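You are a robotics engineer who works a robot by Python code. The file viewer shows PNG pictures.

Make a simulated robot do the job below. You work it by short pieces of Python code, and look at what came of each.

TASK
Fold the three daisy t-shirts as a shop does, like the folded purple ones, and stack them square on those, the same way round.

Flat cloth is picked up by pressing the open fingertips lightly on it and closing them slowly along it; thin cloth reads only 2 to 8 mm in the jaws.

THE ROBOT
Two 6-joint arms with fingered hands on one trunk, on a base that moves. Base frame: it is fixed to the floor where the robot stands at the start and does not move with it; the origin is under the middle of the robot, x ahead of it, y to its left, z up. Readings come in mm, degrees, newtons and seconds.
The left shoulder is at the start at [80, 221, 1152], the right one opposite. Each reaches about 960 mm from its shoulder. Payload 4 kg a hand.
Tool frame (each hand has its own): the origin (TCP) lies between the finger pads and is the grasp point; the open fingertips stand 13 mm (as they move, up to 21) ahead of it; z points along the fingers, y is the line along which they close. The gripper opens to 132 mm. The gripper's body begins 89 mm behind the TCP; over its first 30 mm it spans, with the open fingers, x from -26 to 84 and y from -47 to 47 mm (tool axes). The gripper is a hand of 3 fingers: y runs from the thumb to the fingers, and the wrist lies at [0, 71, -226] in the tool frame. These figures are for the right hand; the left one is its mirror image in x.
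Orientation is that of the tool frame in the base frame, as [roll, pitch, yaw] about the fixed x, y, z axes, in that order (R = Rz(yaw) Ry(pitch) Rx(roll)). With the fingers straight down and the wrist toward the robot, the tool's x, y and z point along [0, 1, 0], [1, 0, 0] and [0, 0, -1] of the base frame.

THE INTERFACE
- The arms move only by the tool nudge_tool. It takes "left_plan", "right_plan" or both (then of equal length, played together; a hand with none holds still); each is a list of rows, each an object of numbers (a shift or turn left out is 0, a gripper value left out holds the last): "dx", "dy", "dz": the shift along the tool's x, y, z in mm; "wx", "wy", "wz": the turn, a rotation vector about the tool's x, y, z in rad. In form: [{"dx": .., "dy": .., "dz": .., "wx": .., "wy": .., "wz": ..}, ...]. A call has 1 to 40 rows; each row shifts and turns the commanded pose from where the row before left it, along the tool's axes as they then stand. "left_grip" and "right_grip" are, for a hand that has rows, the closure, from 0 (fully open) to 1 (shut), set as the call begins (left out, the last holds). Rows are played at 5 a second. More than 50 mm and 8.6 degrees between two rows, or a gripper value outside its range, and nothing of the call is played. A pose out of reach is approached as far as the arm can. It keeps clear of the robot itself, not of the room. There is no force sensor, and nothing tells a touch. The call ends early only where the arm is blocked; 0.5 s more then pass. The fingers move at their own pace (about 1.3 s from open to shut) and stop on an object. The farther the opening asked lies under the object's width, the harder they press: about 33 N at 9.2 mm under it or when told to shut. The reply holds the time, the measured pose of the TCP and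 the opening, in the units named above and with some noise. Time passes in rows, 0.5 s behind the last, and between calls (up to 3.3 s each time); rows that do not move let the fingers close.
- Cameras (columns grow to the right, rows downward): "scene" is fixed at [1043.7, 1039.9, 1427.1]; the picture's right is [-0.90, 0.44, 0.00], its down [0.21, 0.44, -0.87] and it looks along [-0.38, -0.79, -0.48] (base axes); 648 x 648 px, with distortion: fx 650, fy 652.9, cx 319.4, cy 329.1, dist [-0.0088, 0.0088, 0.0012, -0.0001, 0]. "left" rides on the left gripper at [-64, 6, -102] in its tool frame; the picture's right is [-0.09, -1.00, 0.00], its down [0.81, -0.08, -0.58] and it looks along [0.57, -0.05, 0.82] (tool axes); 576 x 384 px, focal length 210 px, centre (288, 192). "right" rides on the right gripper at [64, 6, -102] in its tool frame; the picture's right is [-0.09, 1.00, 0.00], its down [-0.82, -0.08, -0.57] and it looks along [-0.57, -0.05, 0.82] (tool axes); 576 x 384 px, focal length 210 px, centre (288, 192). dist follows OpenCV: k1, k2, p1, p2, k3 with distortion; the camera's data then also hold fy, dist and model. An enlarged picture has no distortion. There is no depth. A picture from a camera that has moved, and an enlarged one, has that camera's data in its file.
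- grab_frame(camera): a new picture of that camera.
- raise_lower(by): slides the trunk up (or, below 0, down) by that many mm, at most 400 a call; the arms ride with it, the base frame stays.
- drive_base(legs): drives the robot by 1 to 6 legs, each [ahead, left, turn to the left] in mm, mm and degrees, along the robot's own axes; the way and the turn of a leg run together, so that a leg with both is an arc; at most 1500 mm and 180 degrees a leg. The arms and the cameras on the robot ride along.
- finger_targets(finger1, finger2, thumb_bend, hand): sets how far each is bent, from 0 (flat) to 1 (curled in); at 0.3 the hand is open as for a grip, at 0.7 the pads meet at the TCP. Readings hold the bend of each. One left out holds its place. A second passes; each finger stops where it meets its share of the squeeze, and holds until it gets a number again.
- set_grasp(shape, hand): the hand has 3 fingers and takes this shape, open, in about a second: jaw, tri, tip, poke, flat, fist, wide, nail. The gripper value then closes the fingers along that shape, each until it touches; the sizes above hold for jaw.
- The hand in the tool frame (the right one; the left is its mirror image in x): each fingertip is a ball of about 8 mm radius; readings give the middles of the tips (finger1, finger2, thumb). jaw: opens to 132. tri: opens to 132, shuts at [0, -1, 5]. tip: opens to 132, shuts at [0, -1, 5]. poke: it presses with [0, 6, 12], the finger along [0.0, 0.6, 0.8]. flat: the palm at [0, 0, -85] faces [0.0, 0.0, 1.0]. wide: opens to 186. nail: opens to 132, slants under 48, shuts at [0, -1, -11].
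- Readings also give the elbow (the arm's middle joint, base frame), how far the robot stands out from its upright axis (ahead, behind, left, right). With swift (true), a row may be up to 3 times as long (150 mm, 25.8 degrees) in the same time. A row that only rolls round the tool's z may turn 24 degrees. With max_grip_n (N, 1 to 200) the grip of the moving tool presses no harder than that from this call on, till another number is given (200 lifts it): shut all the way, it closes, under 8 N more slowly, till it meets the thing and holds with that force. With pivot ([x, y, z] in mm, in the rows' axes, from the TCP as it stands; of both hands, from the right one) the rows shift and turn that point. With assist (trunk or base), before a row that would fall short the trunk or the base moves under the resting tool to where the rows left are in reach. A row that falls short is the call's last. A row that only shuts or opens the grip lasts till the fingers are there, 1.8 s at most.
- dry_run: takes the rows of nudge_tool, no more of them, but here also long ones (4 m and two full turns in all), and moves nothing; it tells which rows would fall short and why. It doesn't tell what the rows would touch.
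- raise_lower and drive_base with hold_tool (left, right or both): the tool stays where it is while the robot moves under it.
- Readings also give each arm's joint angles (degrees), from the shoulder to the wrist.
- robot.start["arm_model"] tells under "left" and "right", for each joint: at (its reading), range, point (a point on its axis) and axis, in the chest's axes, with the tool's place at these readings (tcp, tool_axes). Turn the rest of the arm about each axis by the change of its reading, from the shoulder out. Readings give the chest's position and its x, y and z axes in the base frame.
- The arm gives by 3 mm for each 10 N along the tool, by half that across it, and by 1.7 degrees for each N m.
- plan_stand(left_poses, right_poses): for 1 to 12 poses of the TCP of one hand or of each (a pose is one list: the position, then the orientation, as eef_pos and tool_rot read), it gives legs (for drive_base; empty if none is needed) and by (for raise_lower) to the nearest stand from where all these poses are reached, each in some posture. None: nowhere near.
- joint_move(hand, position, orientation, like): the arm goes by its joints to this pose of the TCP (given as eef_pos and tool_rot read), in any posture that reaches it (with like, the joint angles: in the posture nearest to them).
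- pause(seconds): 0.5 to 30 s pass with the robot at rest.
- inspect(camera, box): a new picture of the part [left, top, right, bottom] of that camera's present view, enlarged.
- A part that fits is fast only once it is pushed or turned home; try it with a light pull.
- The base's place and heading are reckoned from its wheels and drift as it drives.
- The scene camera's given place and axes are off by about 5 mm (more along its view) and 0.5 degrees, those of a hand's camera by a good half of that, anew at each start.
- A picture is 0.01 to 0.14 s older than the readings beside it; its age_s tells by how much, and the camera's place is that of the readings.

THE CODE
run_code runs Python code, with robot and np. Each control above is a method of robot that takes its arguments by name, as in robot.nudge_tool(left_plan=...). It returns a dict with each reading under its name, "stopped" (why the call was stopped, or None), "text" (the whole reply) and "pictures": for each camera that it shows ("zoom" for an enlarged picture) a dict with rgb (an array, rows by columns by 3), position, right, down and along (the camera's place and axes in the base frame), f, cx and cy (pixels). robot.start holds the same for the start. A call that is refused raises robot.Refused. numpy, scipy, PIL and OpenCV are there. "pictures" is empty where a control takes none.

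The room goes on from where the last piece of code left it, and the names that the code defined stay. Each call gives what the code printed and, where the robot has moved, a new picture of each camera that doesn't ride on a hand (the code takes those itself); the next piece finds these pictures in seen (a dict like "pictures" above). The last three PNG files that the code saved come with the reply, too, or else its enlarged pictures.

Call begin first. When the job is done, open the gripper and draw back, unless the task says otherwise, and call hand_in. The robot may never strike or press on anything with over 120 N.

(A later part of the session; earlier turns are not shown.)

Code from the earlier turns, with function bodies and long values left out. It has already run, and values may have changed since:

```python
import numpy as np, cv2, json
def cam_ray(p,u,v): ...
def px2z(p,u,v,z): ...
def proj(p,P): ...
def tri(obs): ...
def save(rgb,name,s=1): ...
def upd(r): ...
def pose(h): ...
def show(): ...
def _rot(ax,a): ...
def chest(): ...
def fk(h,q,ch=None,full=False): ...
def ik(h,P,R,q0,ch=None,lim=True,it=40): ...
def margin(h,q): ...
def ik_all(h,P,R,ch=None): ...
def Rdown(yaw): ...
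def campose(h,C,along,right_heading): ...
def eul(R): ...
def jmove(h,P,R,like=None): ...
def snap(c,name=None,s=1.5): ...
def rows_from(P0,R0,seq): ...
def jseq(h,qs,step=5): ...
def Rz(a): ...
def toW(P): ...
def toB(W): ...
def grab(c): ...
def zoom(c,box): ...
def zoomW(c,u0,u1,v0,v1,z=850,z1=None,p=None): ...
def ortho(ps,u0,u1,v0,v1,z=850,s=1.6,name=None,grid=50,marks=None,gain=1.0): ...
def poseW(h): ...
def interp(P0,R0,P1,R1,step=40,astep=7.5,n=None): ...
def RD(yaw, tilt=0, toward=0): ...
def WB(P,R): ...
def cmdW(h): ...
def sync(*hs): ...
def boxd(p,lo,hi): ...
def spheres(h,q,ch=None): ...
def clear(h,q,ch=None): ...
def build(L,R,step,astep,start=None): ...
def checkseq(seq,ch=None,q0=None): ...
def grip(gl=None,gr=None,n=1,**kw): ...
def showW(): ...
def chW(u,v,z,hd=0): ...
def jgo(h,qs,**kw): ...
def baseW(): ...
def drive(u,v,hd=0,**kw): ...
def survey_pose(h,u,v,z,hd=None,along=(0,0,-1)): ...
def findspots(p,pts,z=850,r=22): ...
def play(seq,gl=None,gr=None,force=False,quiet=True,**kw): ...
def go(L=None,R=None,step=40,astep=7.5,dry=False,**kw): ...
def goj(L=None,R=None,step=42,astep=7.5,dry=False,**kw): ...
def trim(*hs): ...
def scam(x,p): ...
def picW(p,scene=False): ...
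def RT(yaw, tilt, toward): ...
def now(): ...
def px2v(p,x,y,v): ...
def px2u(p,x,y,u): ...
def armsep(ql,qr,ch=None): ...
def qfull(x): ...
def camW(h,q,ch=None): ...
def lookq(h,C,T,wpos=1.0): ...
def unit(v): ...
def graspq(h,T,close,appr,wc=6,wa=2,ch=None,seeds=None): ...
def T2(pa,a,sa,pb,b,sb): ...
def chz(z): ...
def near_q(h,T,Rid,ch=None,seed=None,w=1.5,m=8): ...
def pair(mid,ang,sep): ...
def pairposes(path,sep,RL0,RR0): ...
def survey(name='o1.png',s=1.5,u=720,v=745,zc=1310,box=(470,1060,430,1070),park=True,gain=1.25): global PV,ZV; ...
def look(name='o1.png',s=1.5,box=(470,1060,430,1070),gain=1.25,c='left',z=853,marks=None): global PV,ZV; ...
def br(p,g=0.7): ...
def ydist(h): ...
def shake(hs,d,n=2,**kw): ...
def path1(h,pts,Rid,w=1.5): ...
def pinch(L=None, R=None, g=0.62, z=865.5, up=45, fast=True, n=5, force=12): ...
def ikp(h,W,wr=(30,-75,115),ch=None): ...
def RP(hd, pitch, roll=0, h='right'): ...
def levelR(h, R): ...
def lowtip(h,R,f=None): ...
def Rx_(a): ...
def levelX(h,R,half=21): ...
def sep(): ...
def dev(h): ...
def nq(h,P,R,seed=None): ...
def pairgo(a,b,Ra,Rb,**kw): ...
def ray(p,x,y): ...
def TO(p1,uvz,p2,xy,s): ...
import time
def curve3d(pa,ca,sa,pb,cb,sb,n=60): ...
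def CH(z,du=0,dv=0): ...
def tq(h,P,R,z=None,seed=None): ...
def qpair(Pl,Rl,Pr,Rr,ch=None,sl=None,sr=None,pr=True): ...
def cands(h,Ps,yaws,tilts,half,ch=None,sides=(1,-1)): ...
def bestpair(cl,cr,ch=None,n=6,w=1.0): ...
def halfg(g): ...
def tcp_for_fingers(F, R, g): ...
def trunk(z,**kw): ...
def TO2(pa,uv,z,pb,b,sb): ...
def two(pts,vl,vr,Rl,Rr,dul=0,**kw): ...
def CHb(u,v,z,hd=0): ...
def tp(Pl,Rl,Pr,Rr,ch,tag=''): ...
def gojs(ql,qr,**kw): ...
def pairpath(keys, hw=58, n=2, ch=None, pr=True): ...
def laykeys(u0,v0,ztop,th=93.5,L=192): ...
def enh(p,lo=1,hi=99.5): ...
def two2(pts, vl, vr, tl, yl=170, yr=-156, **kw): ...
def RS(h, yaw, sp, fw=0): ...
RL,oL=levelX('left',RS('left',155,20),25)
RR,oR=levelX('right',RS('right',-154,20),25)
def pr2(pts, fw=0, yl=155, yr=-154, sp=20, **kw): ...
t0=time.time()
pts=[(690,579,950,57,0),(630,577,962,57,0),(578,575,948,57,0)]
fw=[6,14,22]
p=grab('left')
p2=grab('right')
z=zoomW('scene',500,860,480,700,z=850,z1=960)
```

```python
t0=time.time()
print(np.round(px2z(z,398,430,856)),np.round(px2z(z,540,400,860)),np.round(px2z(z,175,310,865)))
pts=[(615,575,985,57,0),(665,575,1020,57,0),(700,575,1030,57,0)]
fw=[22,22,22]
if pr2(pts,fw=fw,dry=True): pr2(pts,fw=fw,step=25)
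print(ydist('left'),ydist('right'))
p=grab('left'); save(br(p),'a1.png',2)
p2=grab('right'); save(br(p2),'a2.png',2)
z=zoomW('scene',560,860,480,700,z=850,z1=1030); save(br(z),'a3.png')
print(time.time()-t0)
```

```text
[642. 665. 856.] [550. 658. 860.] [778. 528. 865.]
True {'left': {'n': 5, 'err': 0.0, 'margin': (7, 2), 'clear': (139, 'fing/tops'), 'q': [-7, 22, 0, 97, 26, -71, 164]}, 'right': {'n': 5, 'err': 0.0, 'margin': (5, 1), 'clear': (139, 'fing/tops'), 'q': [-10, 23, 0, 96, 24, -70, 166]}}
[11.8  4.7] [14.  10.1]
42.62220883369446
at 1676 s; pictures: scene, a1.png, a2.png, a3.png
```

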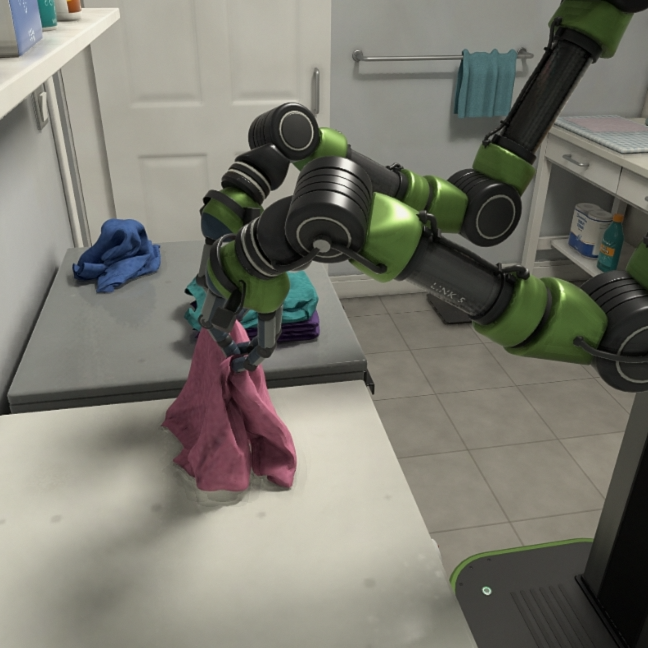

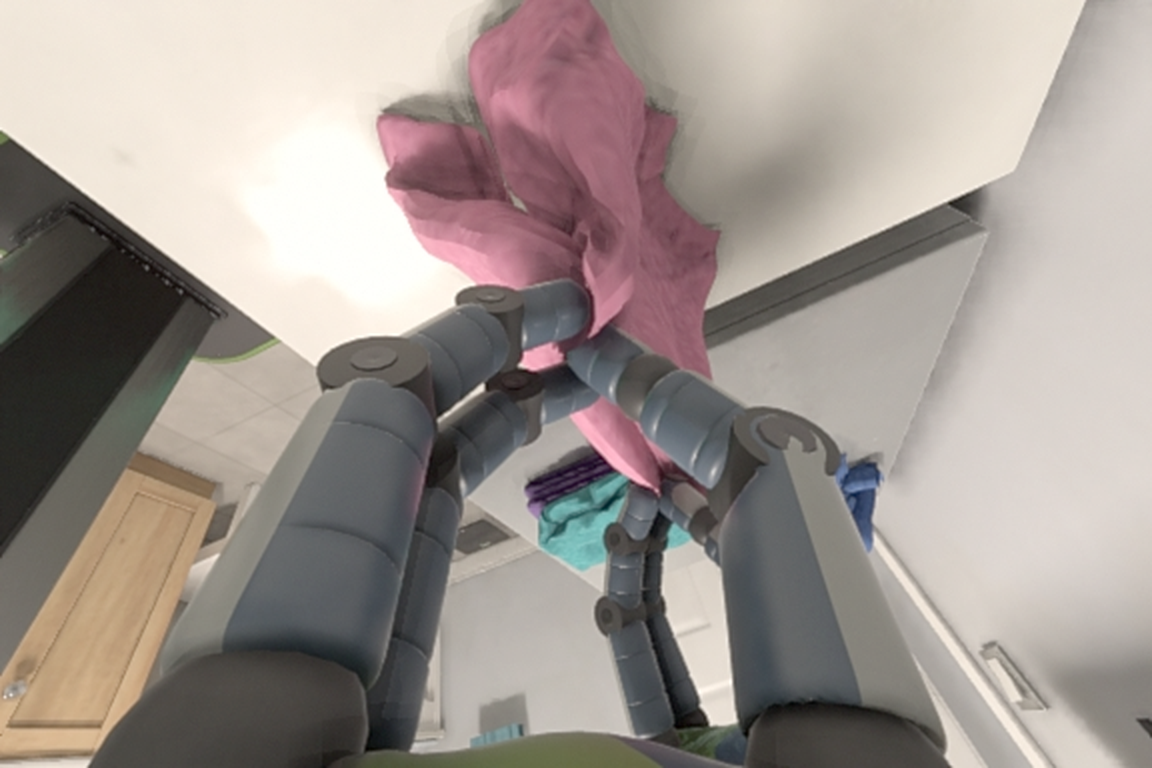

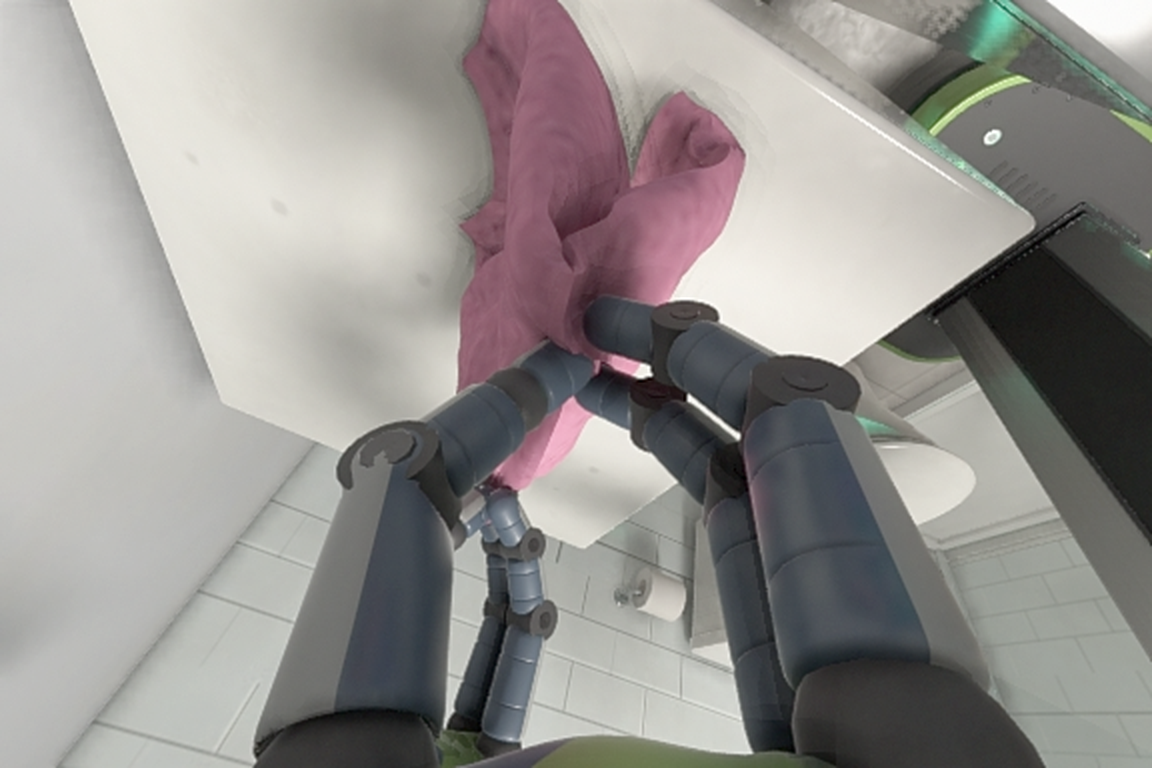

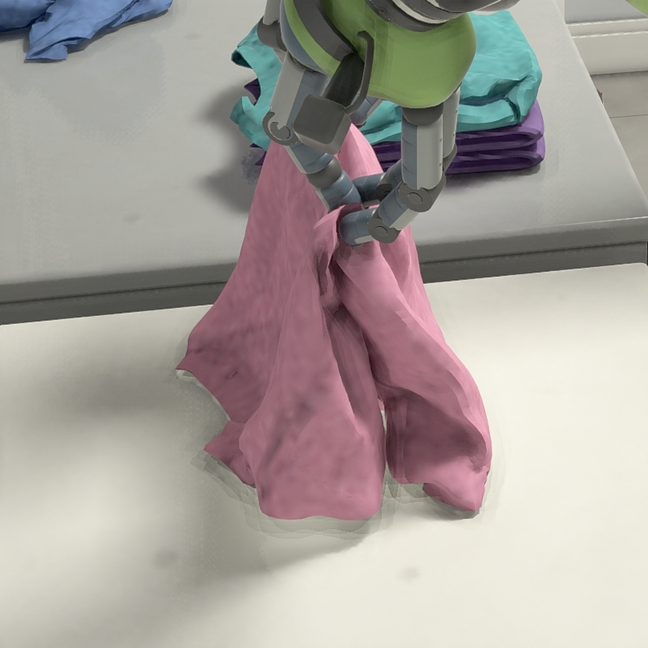

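```python
t0=time.time()
pts=[(705,595,1012,57,0),(690,625,1000,57,0),(650,640,980,57,0)]
fw=[24,26,28]
if pr2(pts,fw=fw,dry=True): pr2(pts,fw=fw,step=22)
p=grab('left'); save(br(p),'a1.png',2)
p2=grab('right'); save(br(p2),'a2.png',2)
z=zoomW('scene',560,860,520,740,z=850,z1=1000); save(br(z),'a3.png')
print(time.time()-t0)
```

```text
True {'left': {'n': 4, 'err': 0.0, 'margin': (12, 0), 'clear': (147, 'fing/tops'), 'q': [1, 8, 0, 107, 34, -65, 152]}, 'right': {'n': 4, 'err': 0.0, 'margin': (2, 3), 'clear': (147, 'fing/tops'), 'q': [-20, 12, 0, 101, 16, -56, 170]}}
34.69761657714844
at 1678 s; pictures: scene, a1.png, a2.png, a3.png
```

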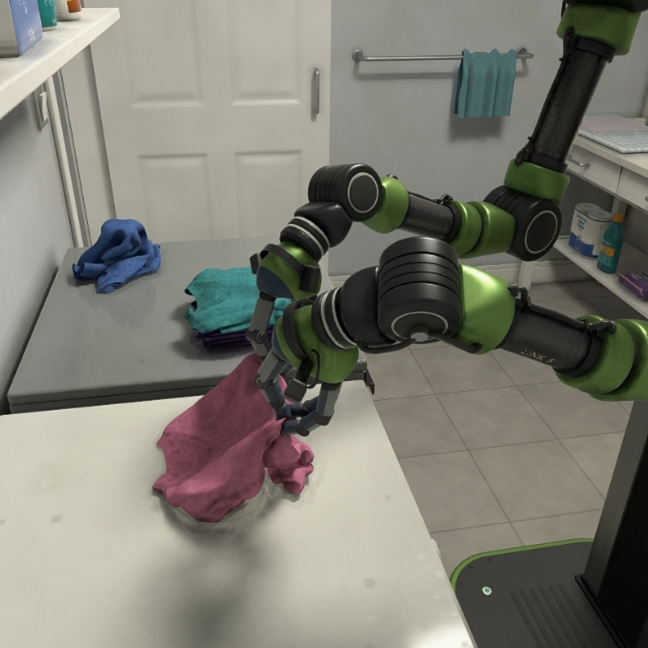

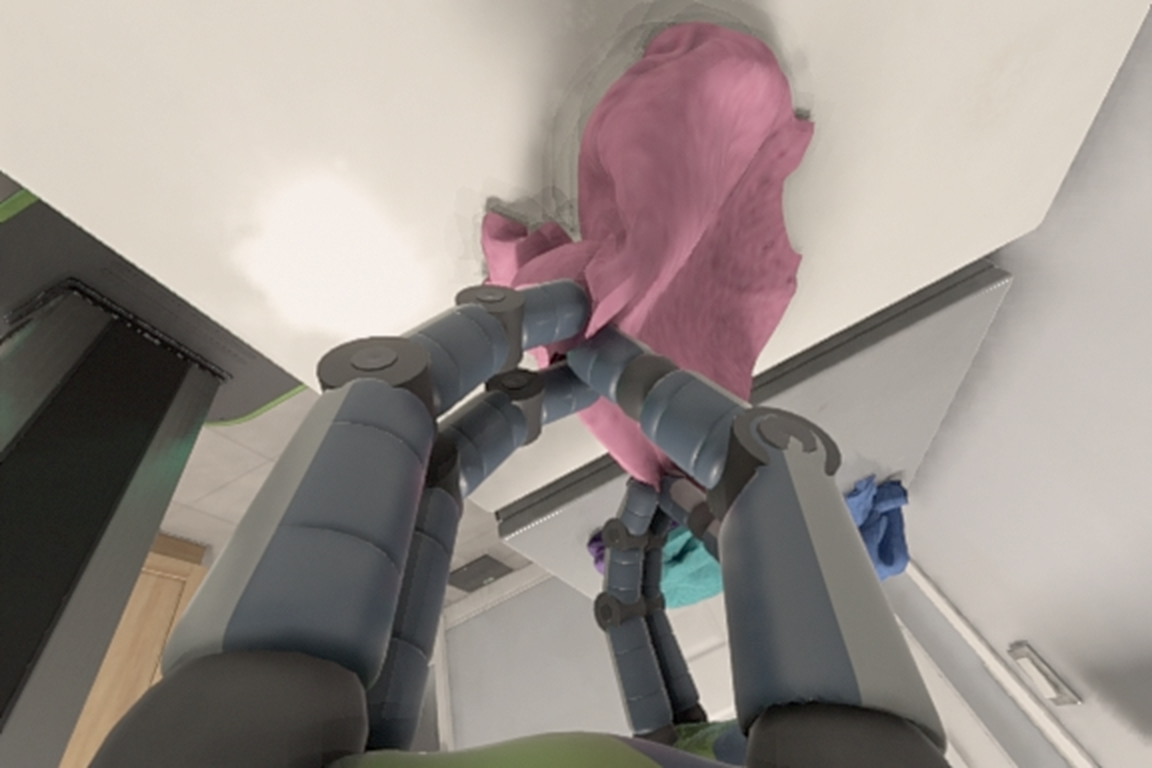

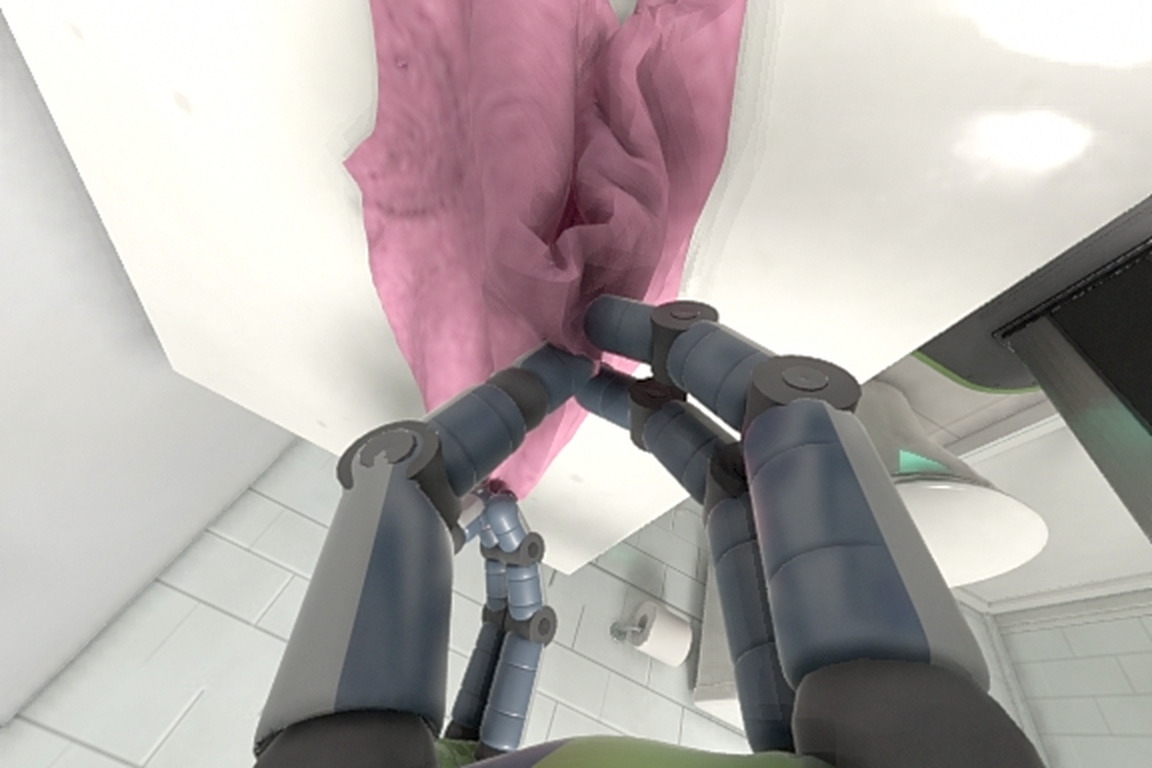

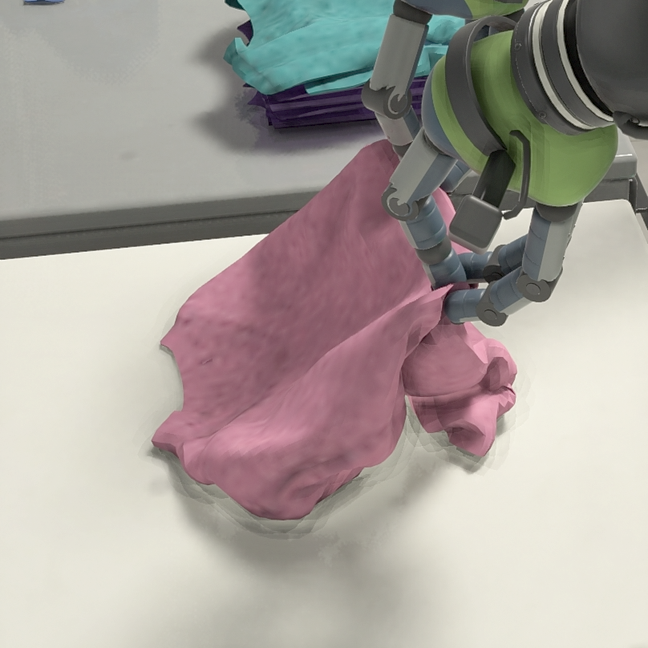

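```python
t0=time.time()
pts=[(690,620,1020,57,0),(725,600,1062,57,0)]
fw=[20,10]
if pr2(pts,fw=fw,dry=True): pr2(pts,fw=fw,step=30)
print(ydist('left'),ydist('right'))
p=grab('left'); save(br(p),'a1.png',2)
p2=grab('right'); save(br(p2),'a2.png',2)
z=zoomW('scene',600,860,520,740,z=850,z1=1060); save(br(z),'a3.png')
print(time.time()-t0)
```

```text
True {'left': {'n': 4, 'err': 0.0, 'margin': (4, 3), 'clear': (86, 'wrist/shelf'), 'q': [-3, 34, 0, 86, 28, -83, 168]}, 'right': {'n': 4, 'err': 2.2, 'margin': (0, 2), 'clear': (84, 'wrist/shelf'), 'q': [-11, 36, 0, 82, 23, -79, 172]}}
[11.8  4.7] [14.   9.2]
71.58557105064392
at 1681 s; pictures: scene, a1.png, a2.png, a3.png
```

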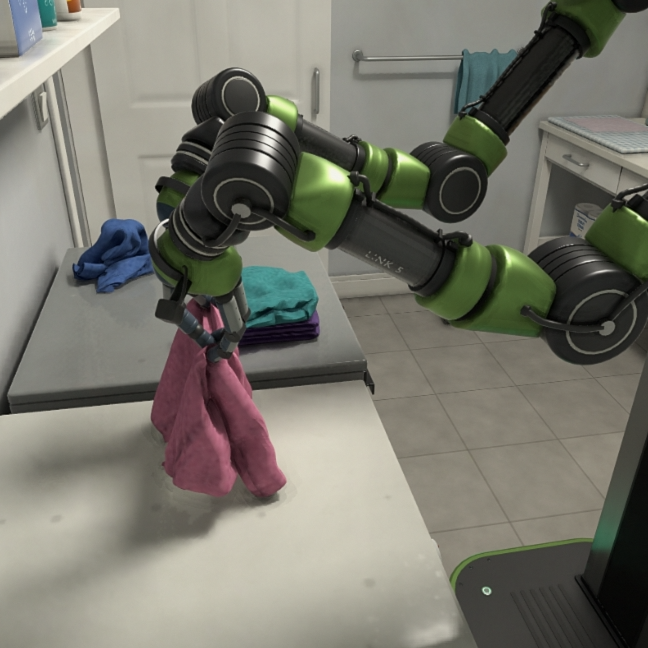

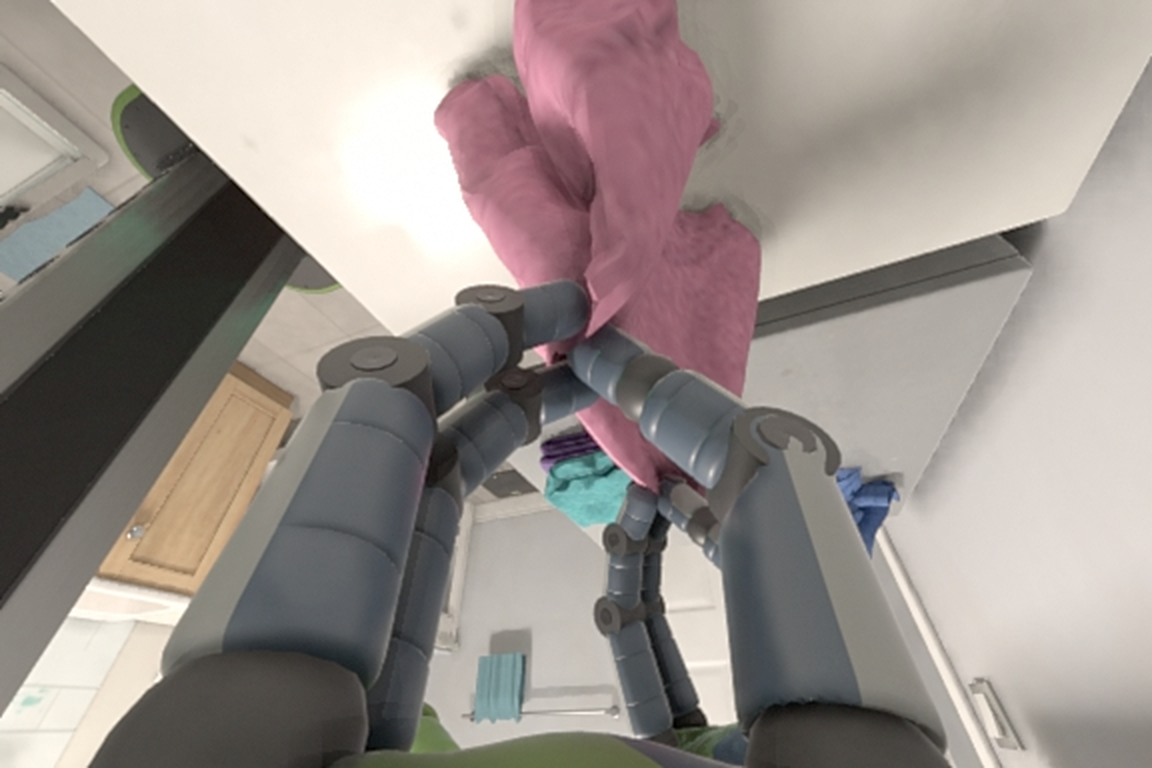

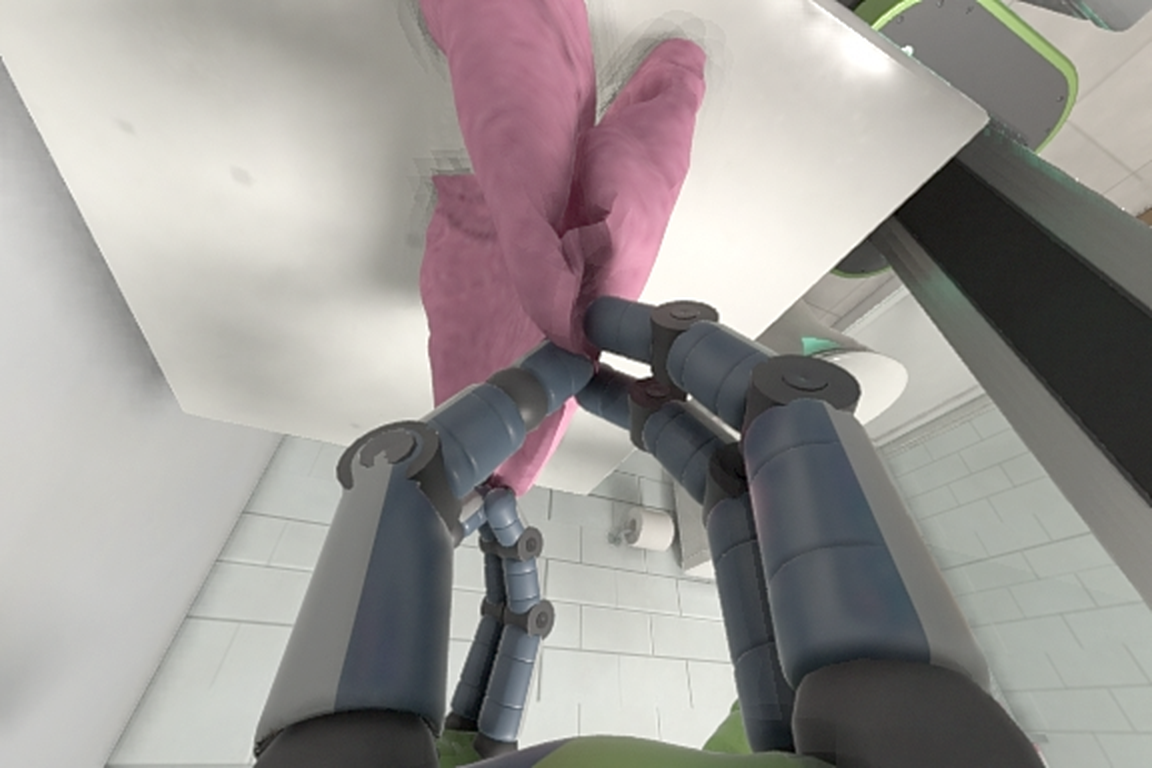

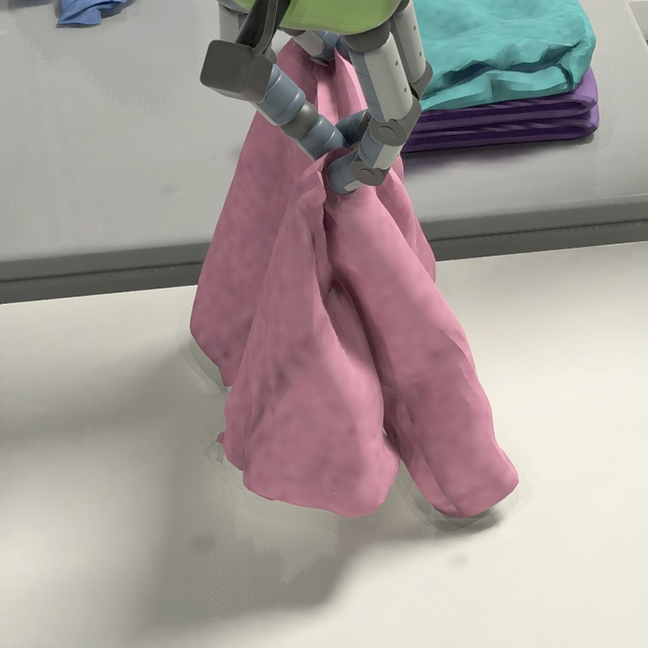

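```python
t0=time.time()
pts=[(715,600,1035,57,0),(715,600,1000,57,0),(730,600,960,57,0)]
fw=[12,12,8]
if pr2(pts,fw=fw,dry=True): pr2(pts,fw=fw,step=25)
z=zoomW('scene',520,940,520,740,z=850,z1=1000); save(br(z),'a3.png')
print(time.time()-t0)
```

```text
True {'left': {'n': 4, 'err': 0.0, 'margin': (6, 0), 'clear': (113, 'wrist/shelf'), 'q': [-3, 31, 0, 73, 29, -71, 161]}, 'right': {'n': 4, 'err': 0.0, 'margin': (1, 0), 'clear': (111, 'wrist/shelf'), 'q': [-11, 34, 0, 69, 25, -67, 167]}}
57.94201922416687
at 1684 s; pictures: scene, a3.png
```

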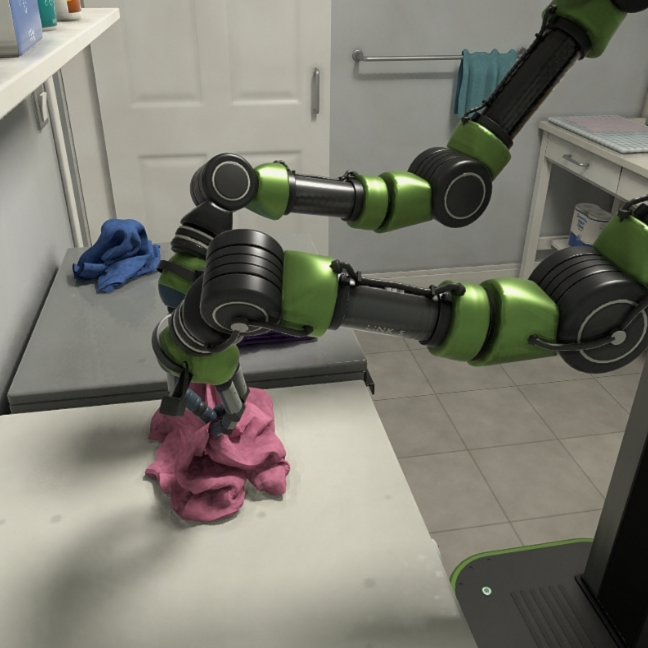

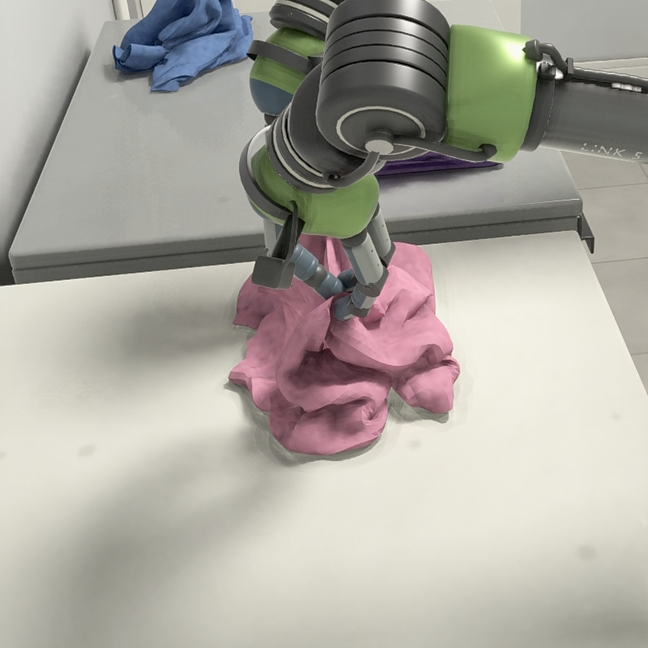

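```python
t0=time.time()
pts=[(720,605,1040,57,0),(660,610,1005,57,0),(595,610,960,57,0),(545,610,915,57,0)]
fw=[14,24,30,34]
if pr2(pts,fw=fw,dry=True): pr2(pts,fw=fw,step=40)
grip(gl=0.7,gr=0.7,n=3)
pr2([(535,610,960,62,0)],fw=[30])
ql=near_q('left',[640,680,1130],RD(100,35,0)); qr=near_q('right',[560,380,1080],RD(-120,15,20))
gojs(ql[0],qr[0],gl=0.0,gr=0.7)
look('o1.png',2.2,(470,850,430,830),z=870)
z=zoomW('scene',500,820,480,780,z=850,z1=930); save(br(z),'a3.png')
print(time.time()-t0)
```

```text
True {'left': {'n': 9, 'err': 0.0, 'margin': (7, 2), 'clear': (76, 'fing/tops'), 'q': [-4, -13, 0, 116, 36, -48, 144]}, 'right': {'n': 9, 'err': 0.0, 'margin': (1, 2), 'clear': (77, 'fing/tops'), 'q': [-23, -9, 0, 112, 15, -41, 167]}}
sep (71, 'thumb/thumb')
84.54462838172913
at 1692 s; pictures: scene, o1.png, a3.png
```

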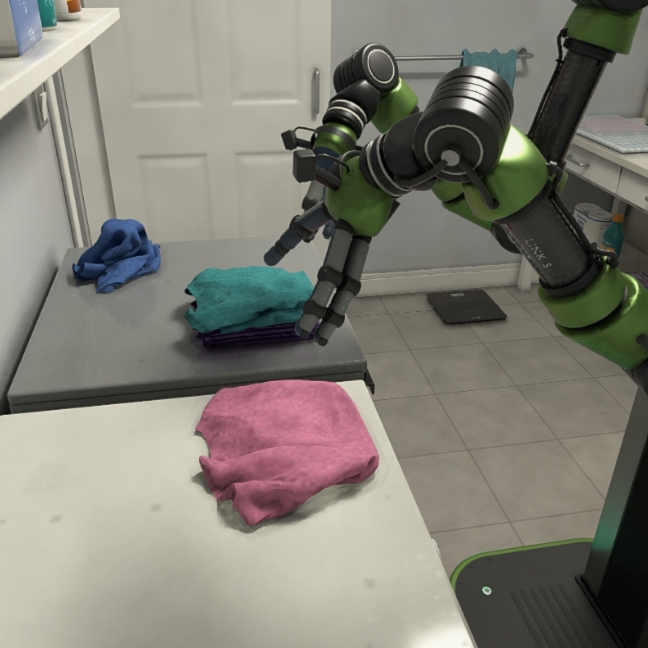

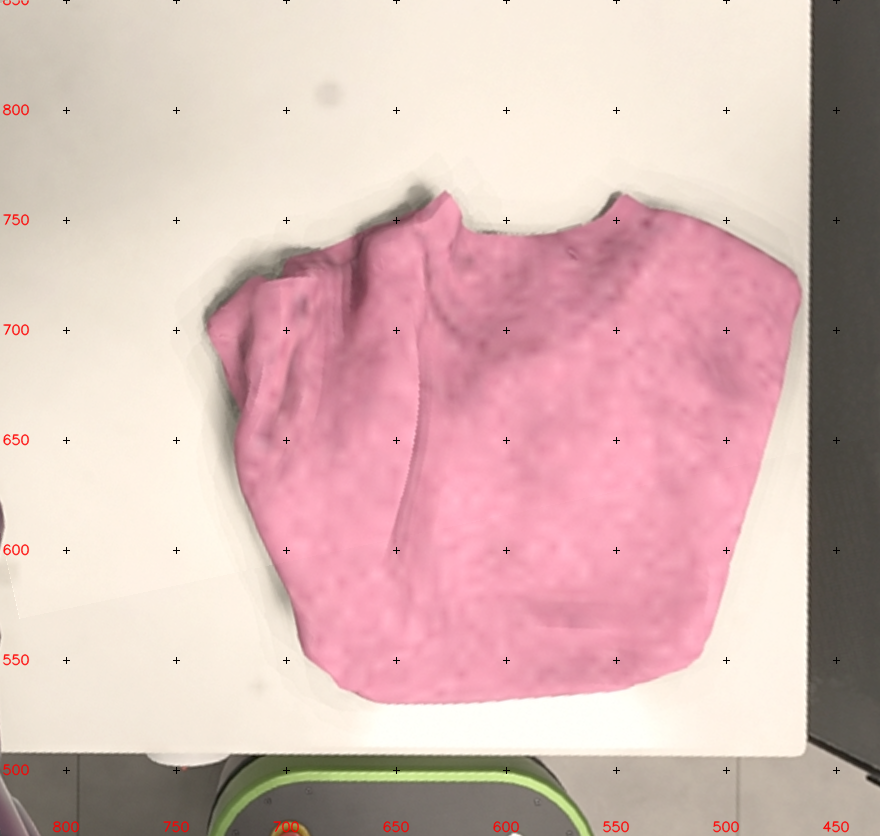

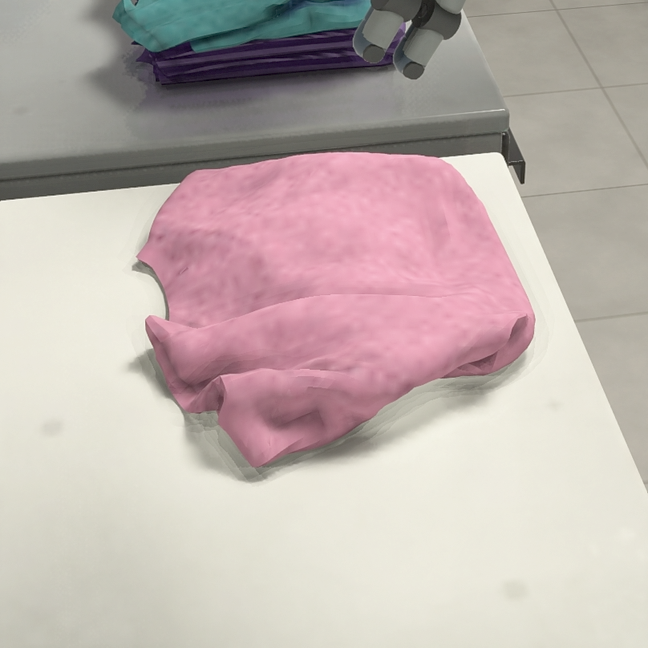

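```python
zl=zoomW('left',660,790,600,750,z=860,z1=900); save(br(zl),'a1.png',1.6)
zs=zoomW('scene',660,790,600,750,z=850,z1=910); save(br(zs),'a2.png',1.4)
p2=grab('right'); save(br(p2),'a3.png',2)
```

```text
at 1692 s; pictures: a1.png, a2.png, a3.png
```

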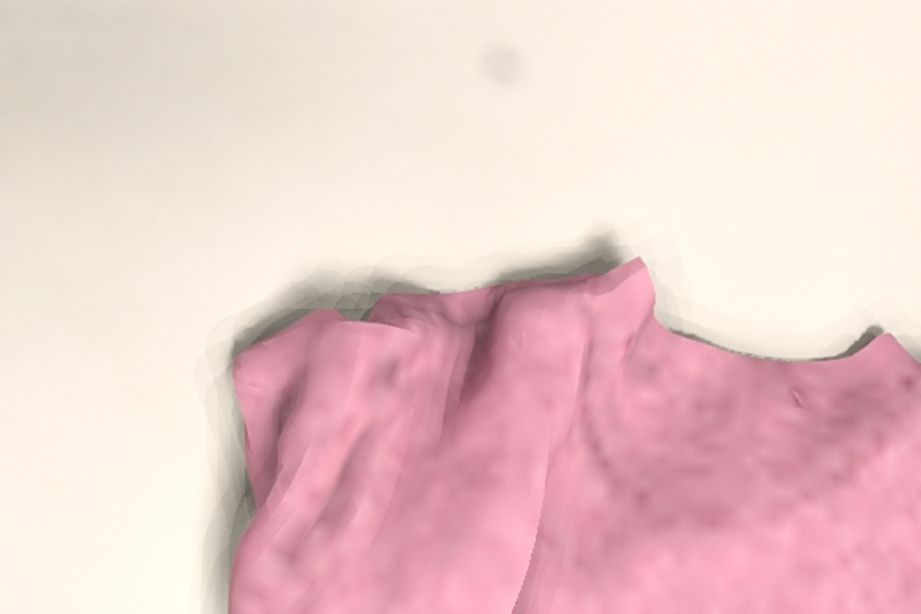

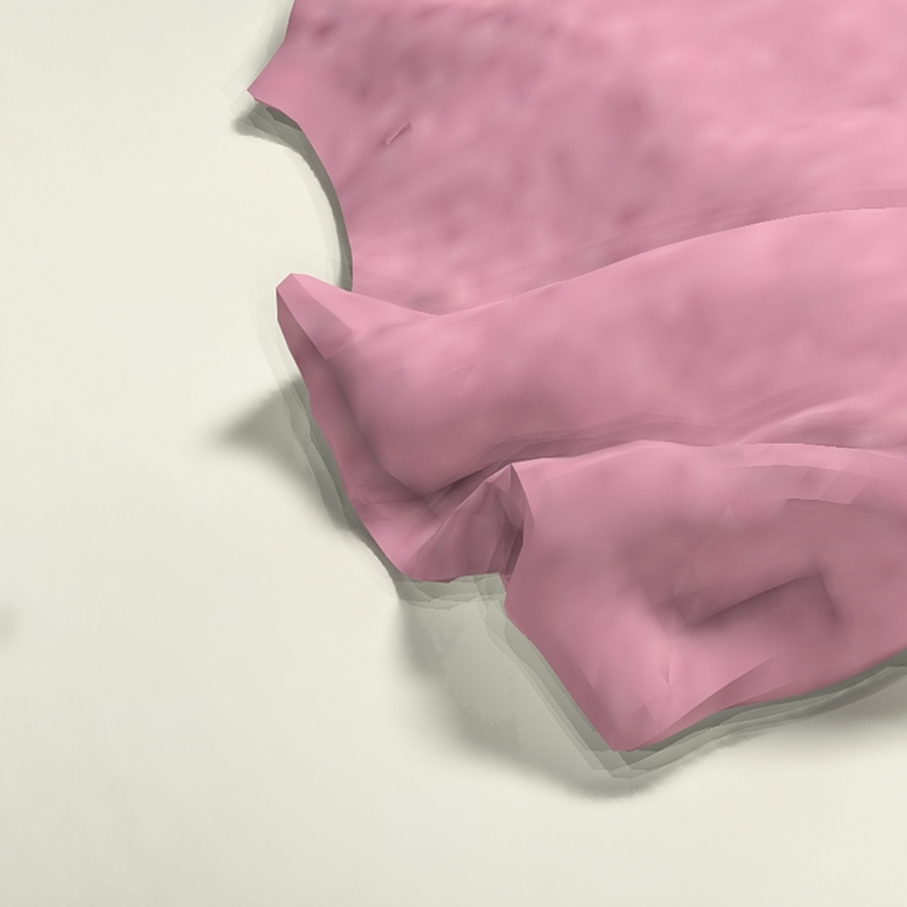

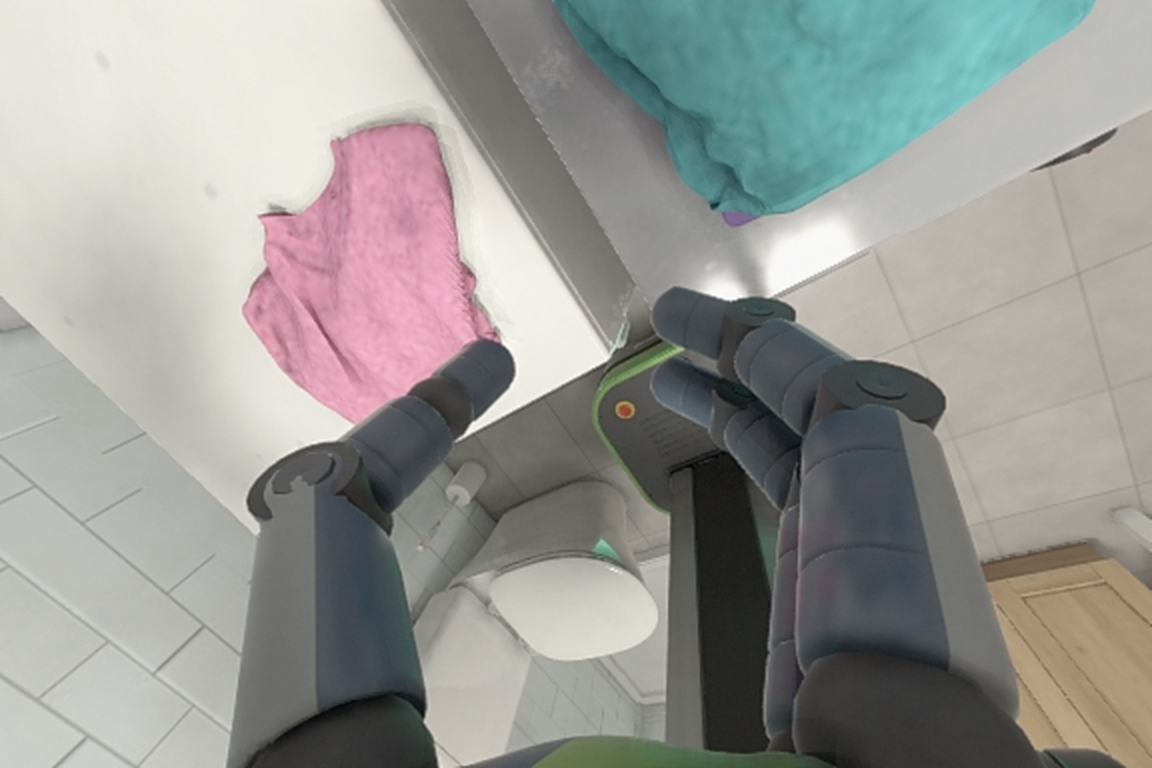

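```python
t0=time.time()
ql=near_q('left',[520,1000,1100],RD(140,20,0)); qr=near_q('right',[728,650,950],RD(-95,8,0))
print(ql[3],qr[3])
gojs(ql[0],qr[0],gl=0.7,gr=0.74)
p2=grab('right'); save(br(p2),'a3.png',2)
o=ortho([p2],650,800,570,750,z=885,s=4,name='a2.png')
print(time.time()-t0)
```

```text
0.4361236340010594 0.03277345202774749
sep (188, 'thumb/thumb')
6.857144117355347
at 1695 s; pictures: scene, a3.png, a2.png
```

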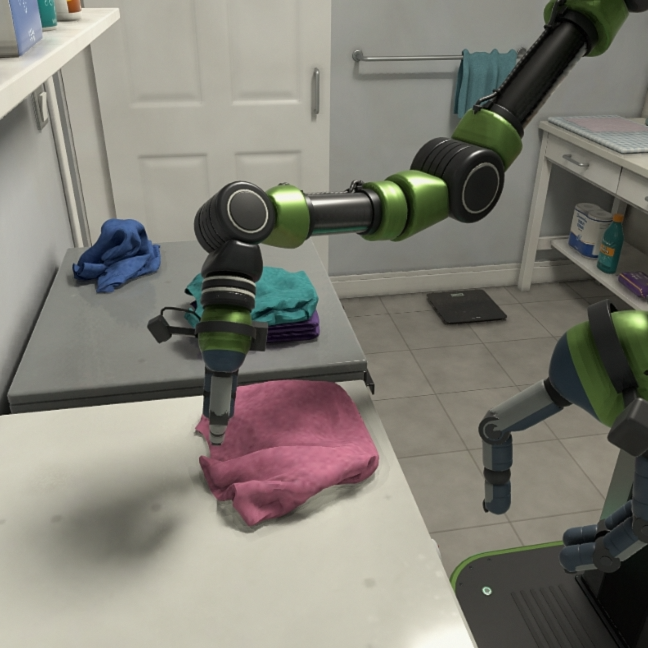

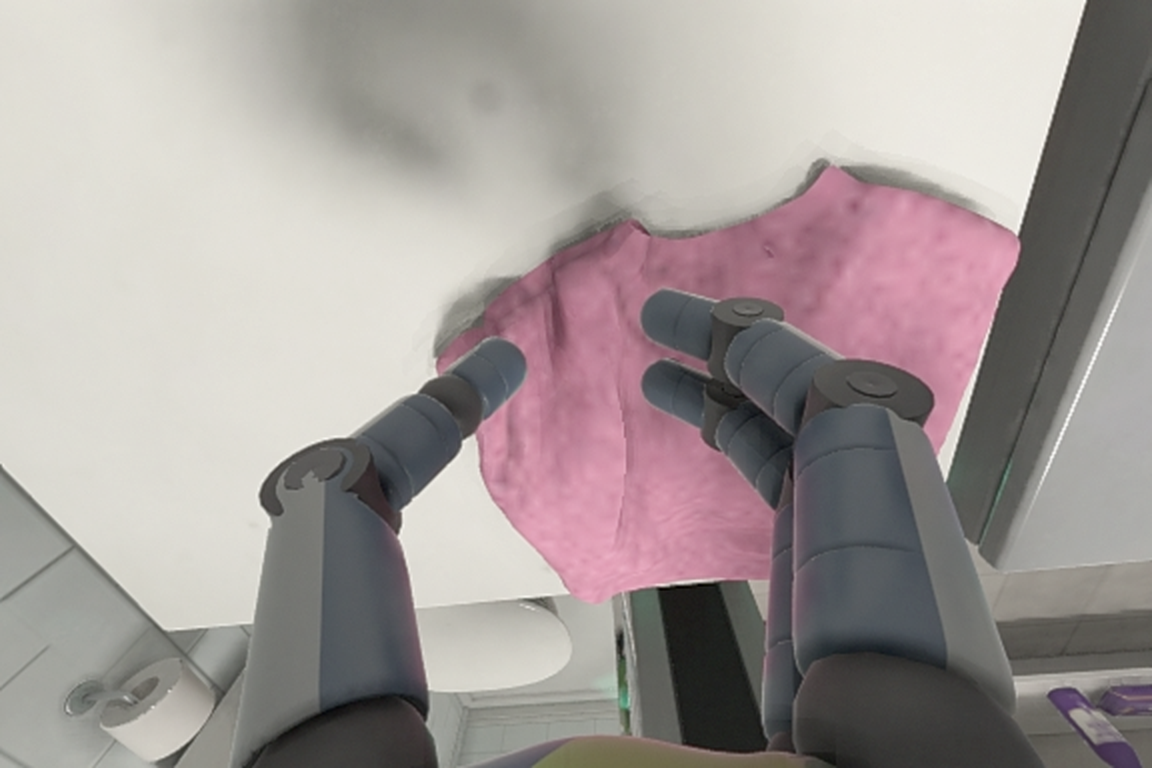

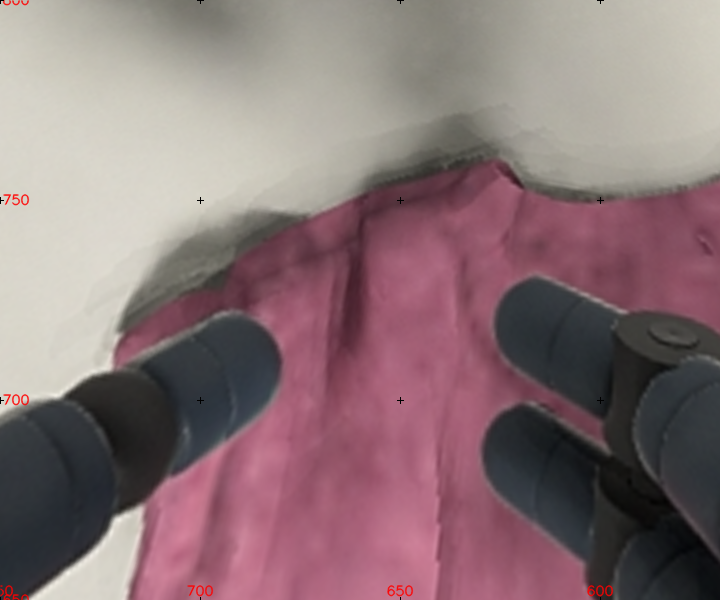

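```python
t0=time.time()
pinch(R=(729,649,RD(-93,6,0),872),g=0.76,up=35,force=20)
go(R=[([715,660,980],RD(-105,12,10))])
print(ydist('right'))
z=zoomW('scene',560,820,520,780,z=850,z1=990); save(br(z),'a3.png')
p2=grab('right'); save(br(p2),'a2.png',2)
print(time.time()-t0)
```

```text
right [730.9 648.1 871. ] [16.8 16.8] 0.0
[10.9  9.7]
48.16280746459961
at 1701 s; pictures: scene, a3.png, a2.png
```

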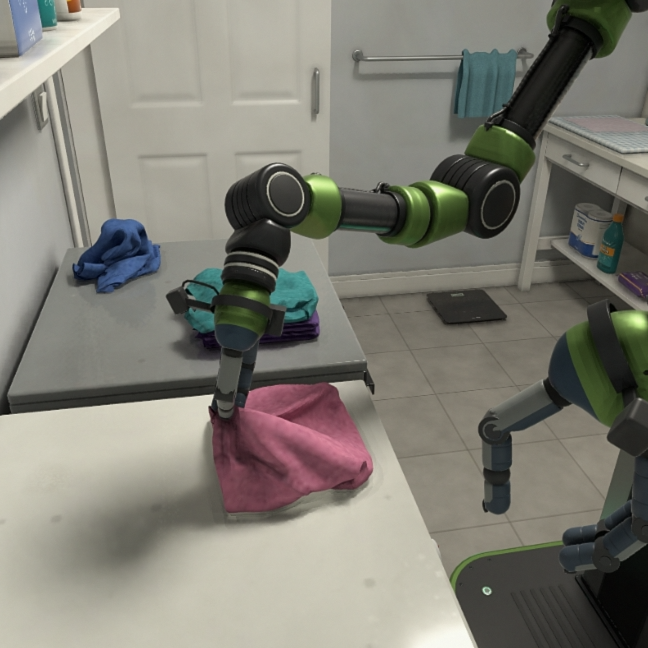

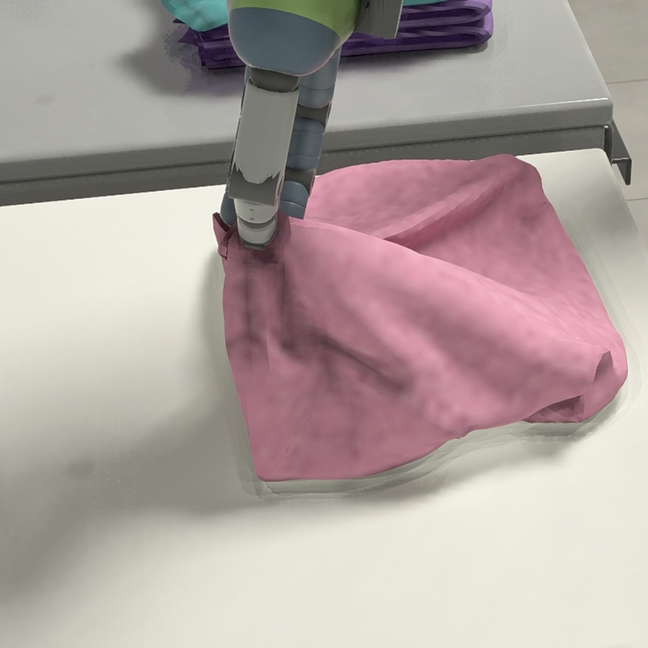

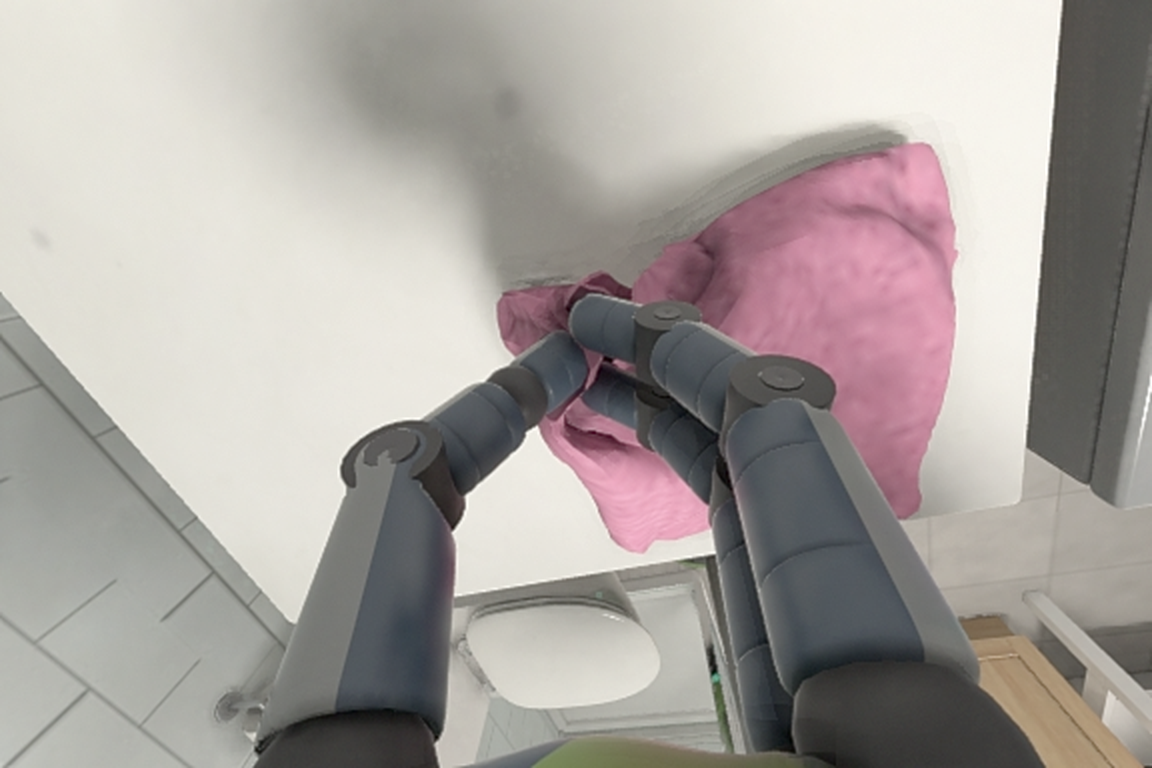

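```python
t0=time.time()
trunk(1560)
wp=[([700,700,1200],RD(-120,25,50)),([670,790,1320],RD(-135,40,60)),([660,850,1330],RD(-140,48,65))]
Rp=[]
for P,Rr_ in wp:
    q,A,e,a=near_q('right',P,Rr_); print(np.round(q),round(e,1),round(a,1),clear('right',q)); Rp.append((P,A))
ql=near_q('left',[480,1060,1200],RD(140,20,0))
print(ql[2:],armsep(ql[0],q))
L=[([480,1060,1200],ql[1])]*3
if go(L=L,R=Rp,dry=True): go(L=L,R=Rp)
print(ydist('right'))
z=zoomW('scene',520,820,700,950,z=850,z1=1330); save(br(z),'a3.png')
p2=grab('right'); save(br(p2),'a2.png',2)
print(time.time()-t0)
```

```text
[-26.  29.   0.  88.  33. -61. 143.] 0.0 0.4 (78, 'cam/shelf')
[-32.  31.   0.  97.  30. -51. 164.] 0.0 6.4 (114, 'cam/shelf')
[-36.  32.   0.  91.  38. -38. 164.] 0.0 10.6 (119, 'cam/shelf')
(np.float64(5.7027290920176154e-05), np.float64(0.5350651132711873)) (217, 'thumb/tip')
True {'left': {'n': 10, 'err': 0.0, 'margin': (8, 3), 'clear': (286, 'thumb/shelf'), 'q': [55, 11, 0, 119, 60, -107, 112]}, 'right': {'n': 10, 'err': 0.0, 'margin': (7, 8), 'clear': (75, 'cam/shelf'), 'q': [-36, 32, 0, 91, 38, -38, 164]}}
[10.7  9.5]
73.46978640556335
at 1710 s; pictures: scene, a3.png, a2.png
```

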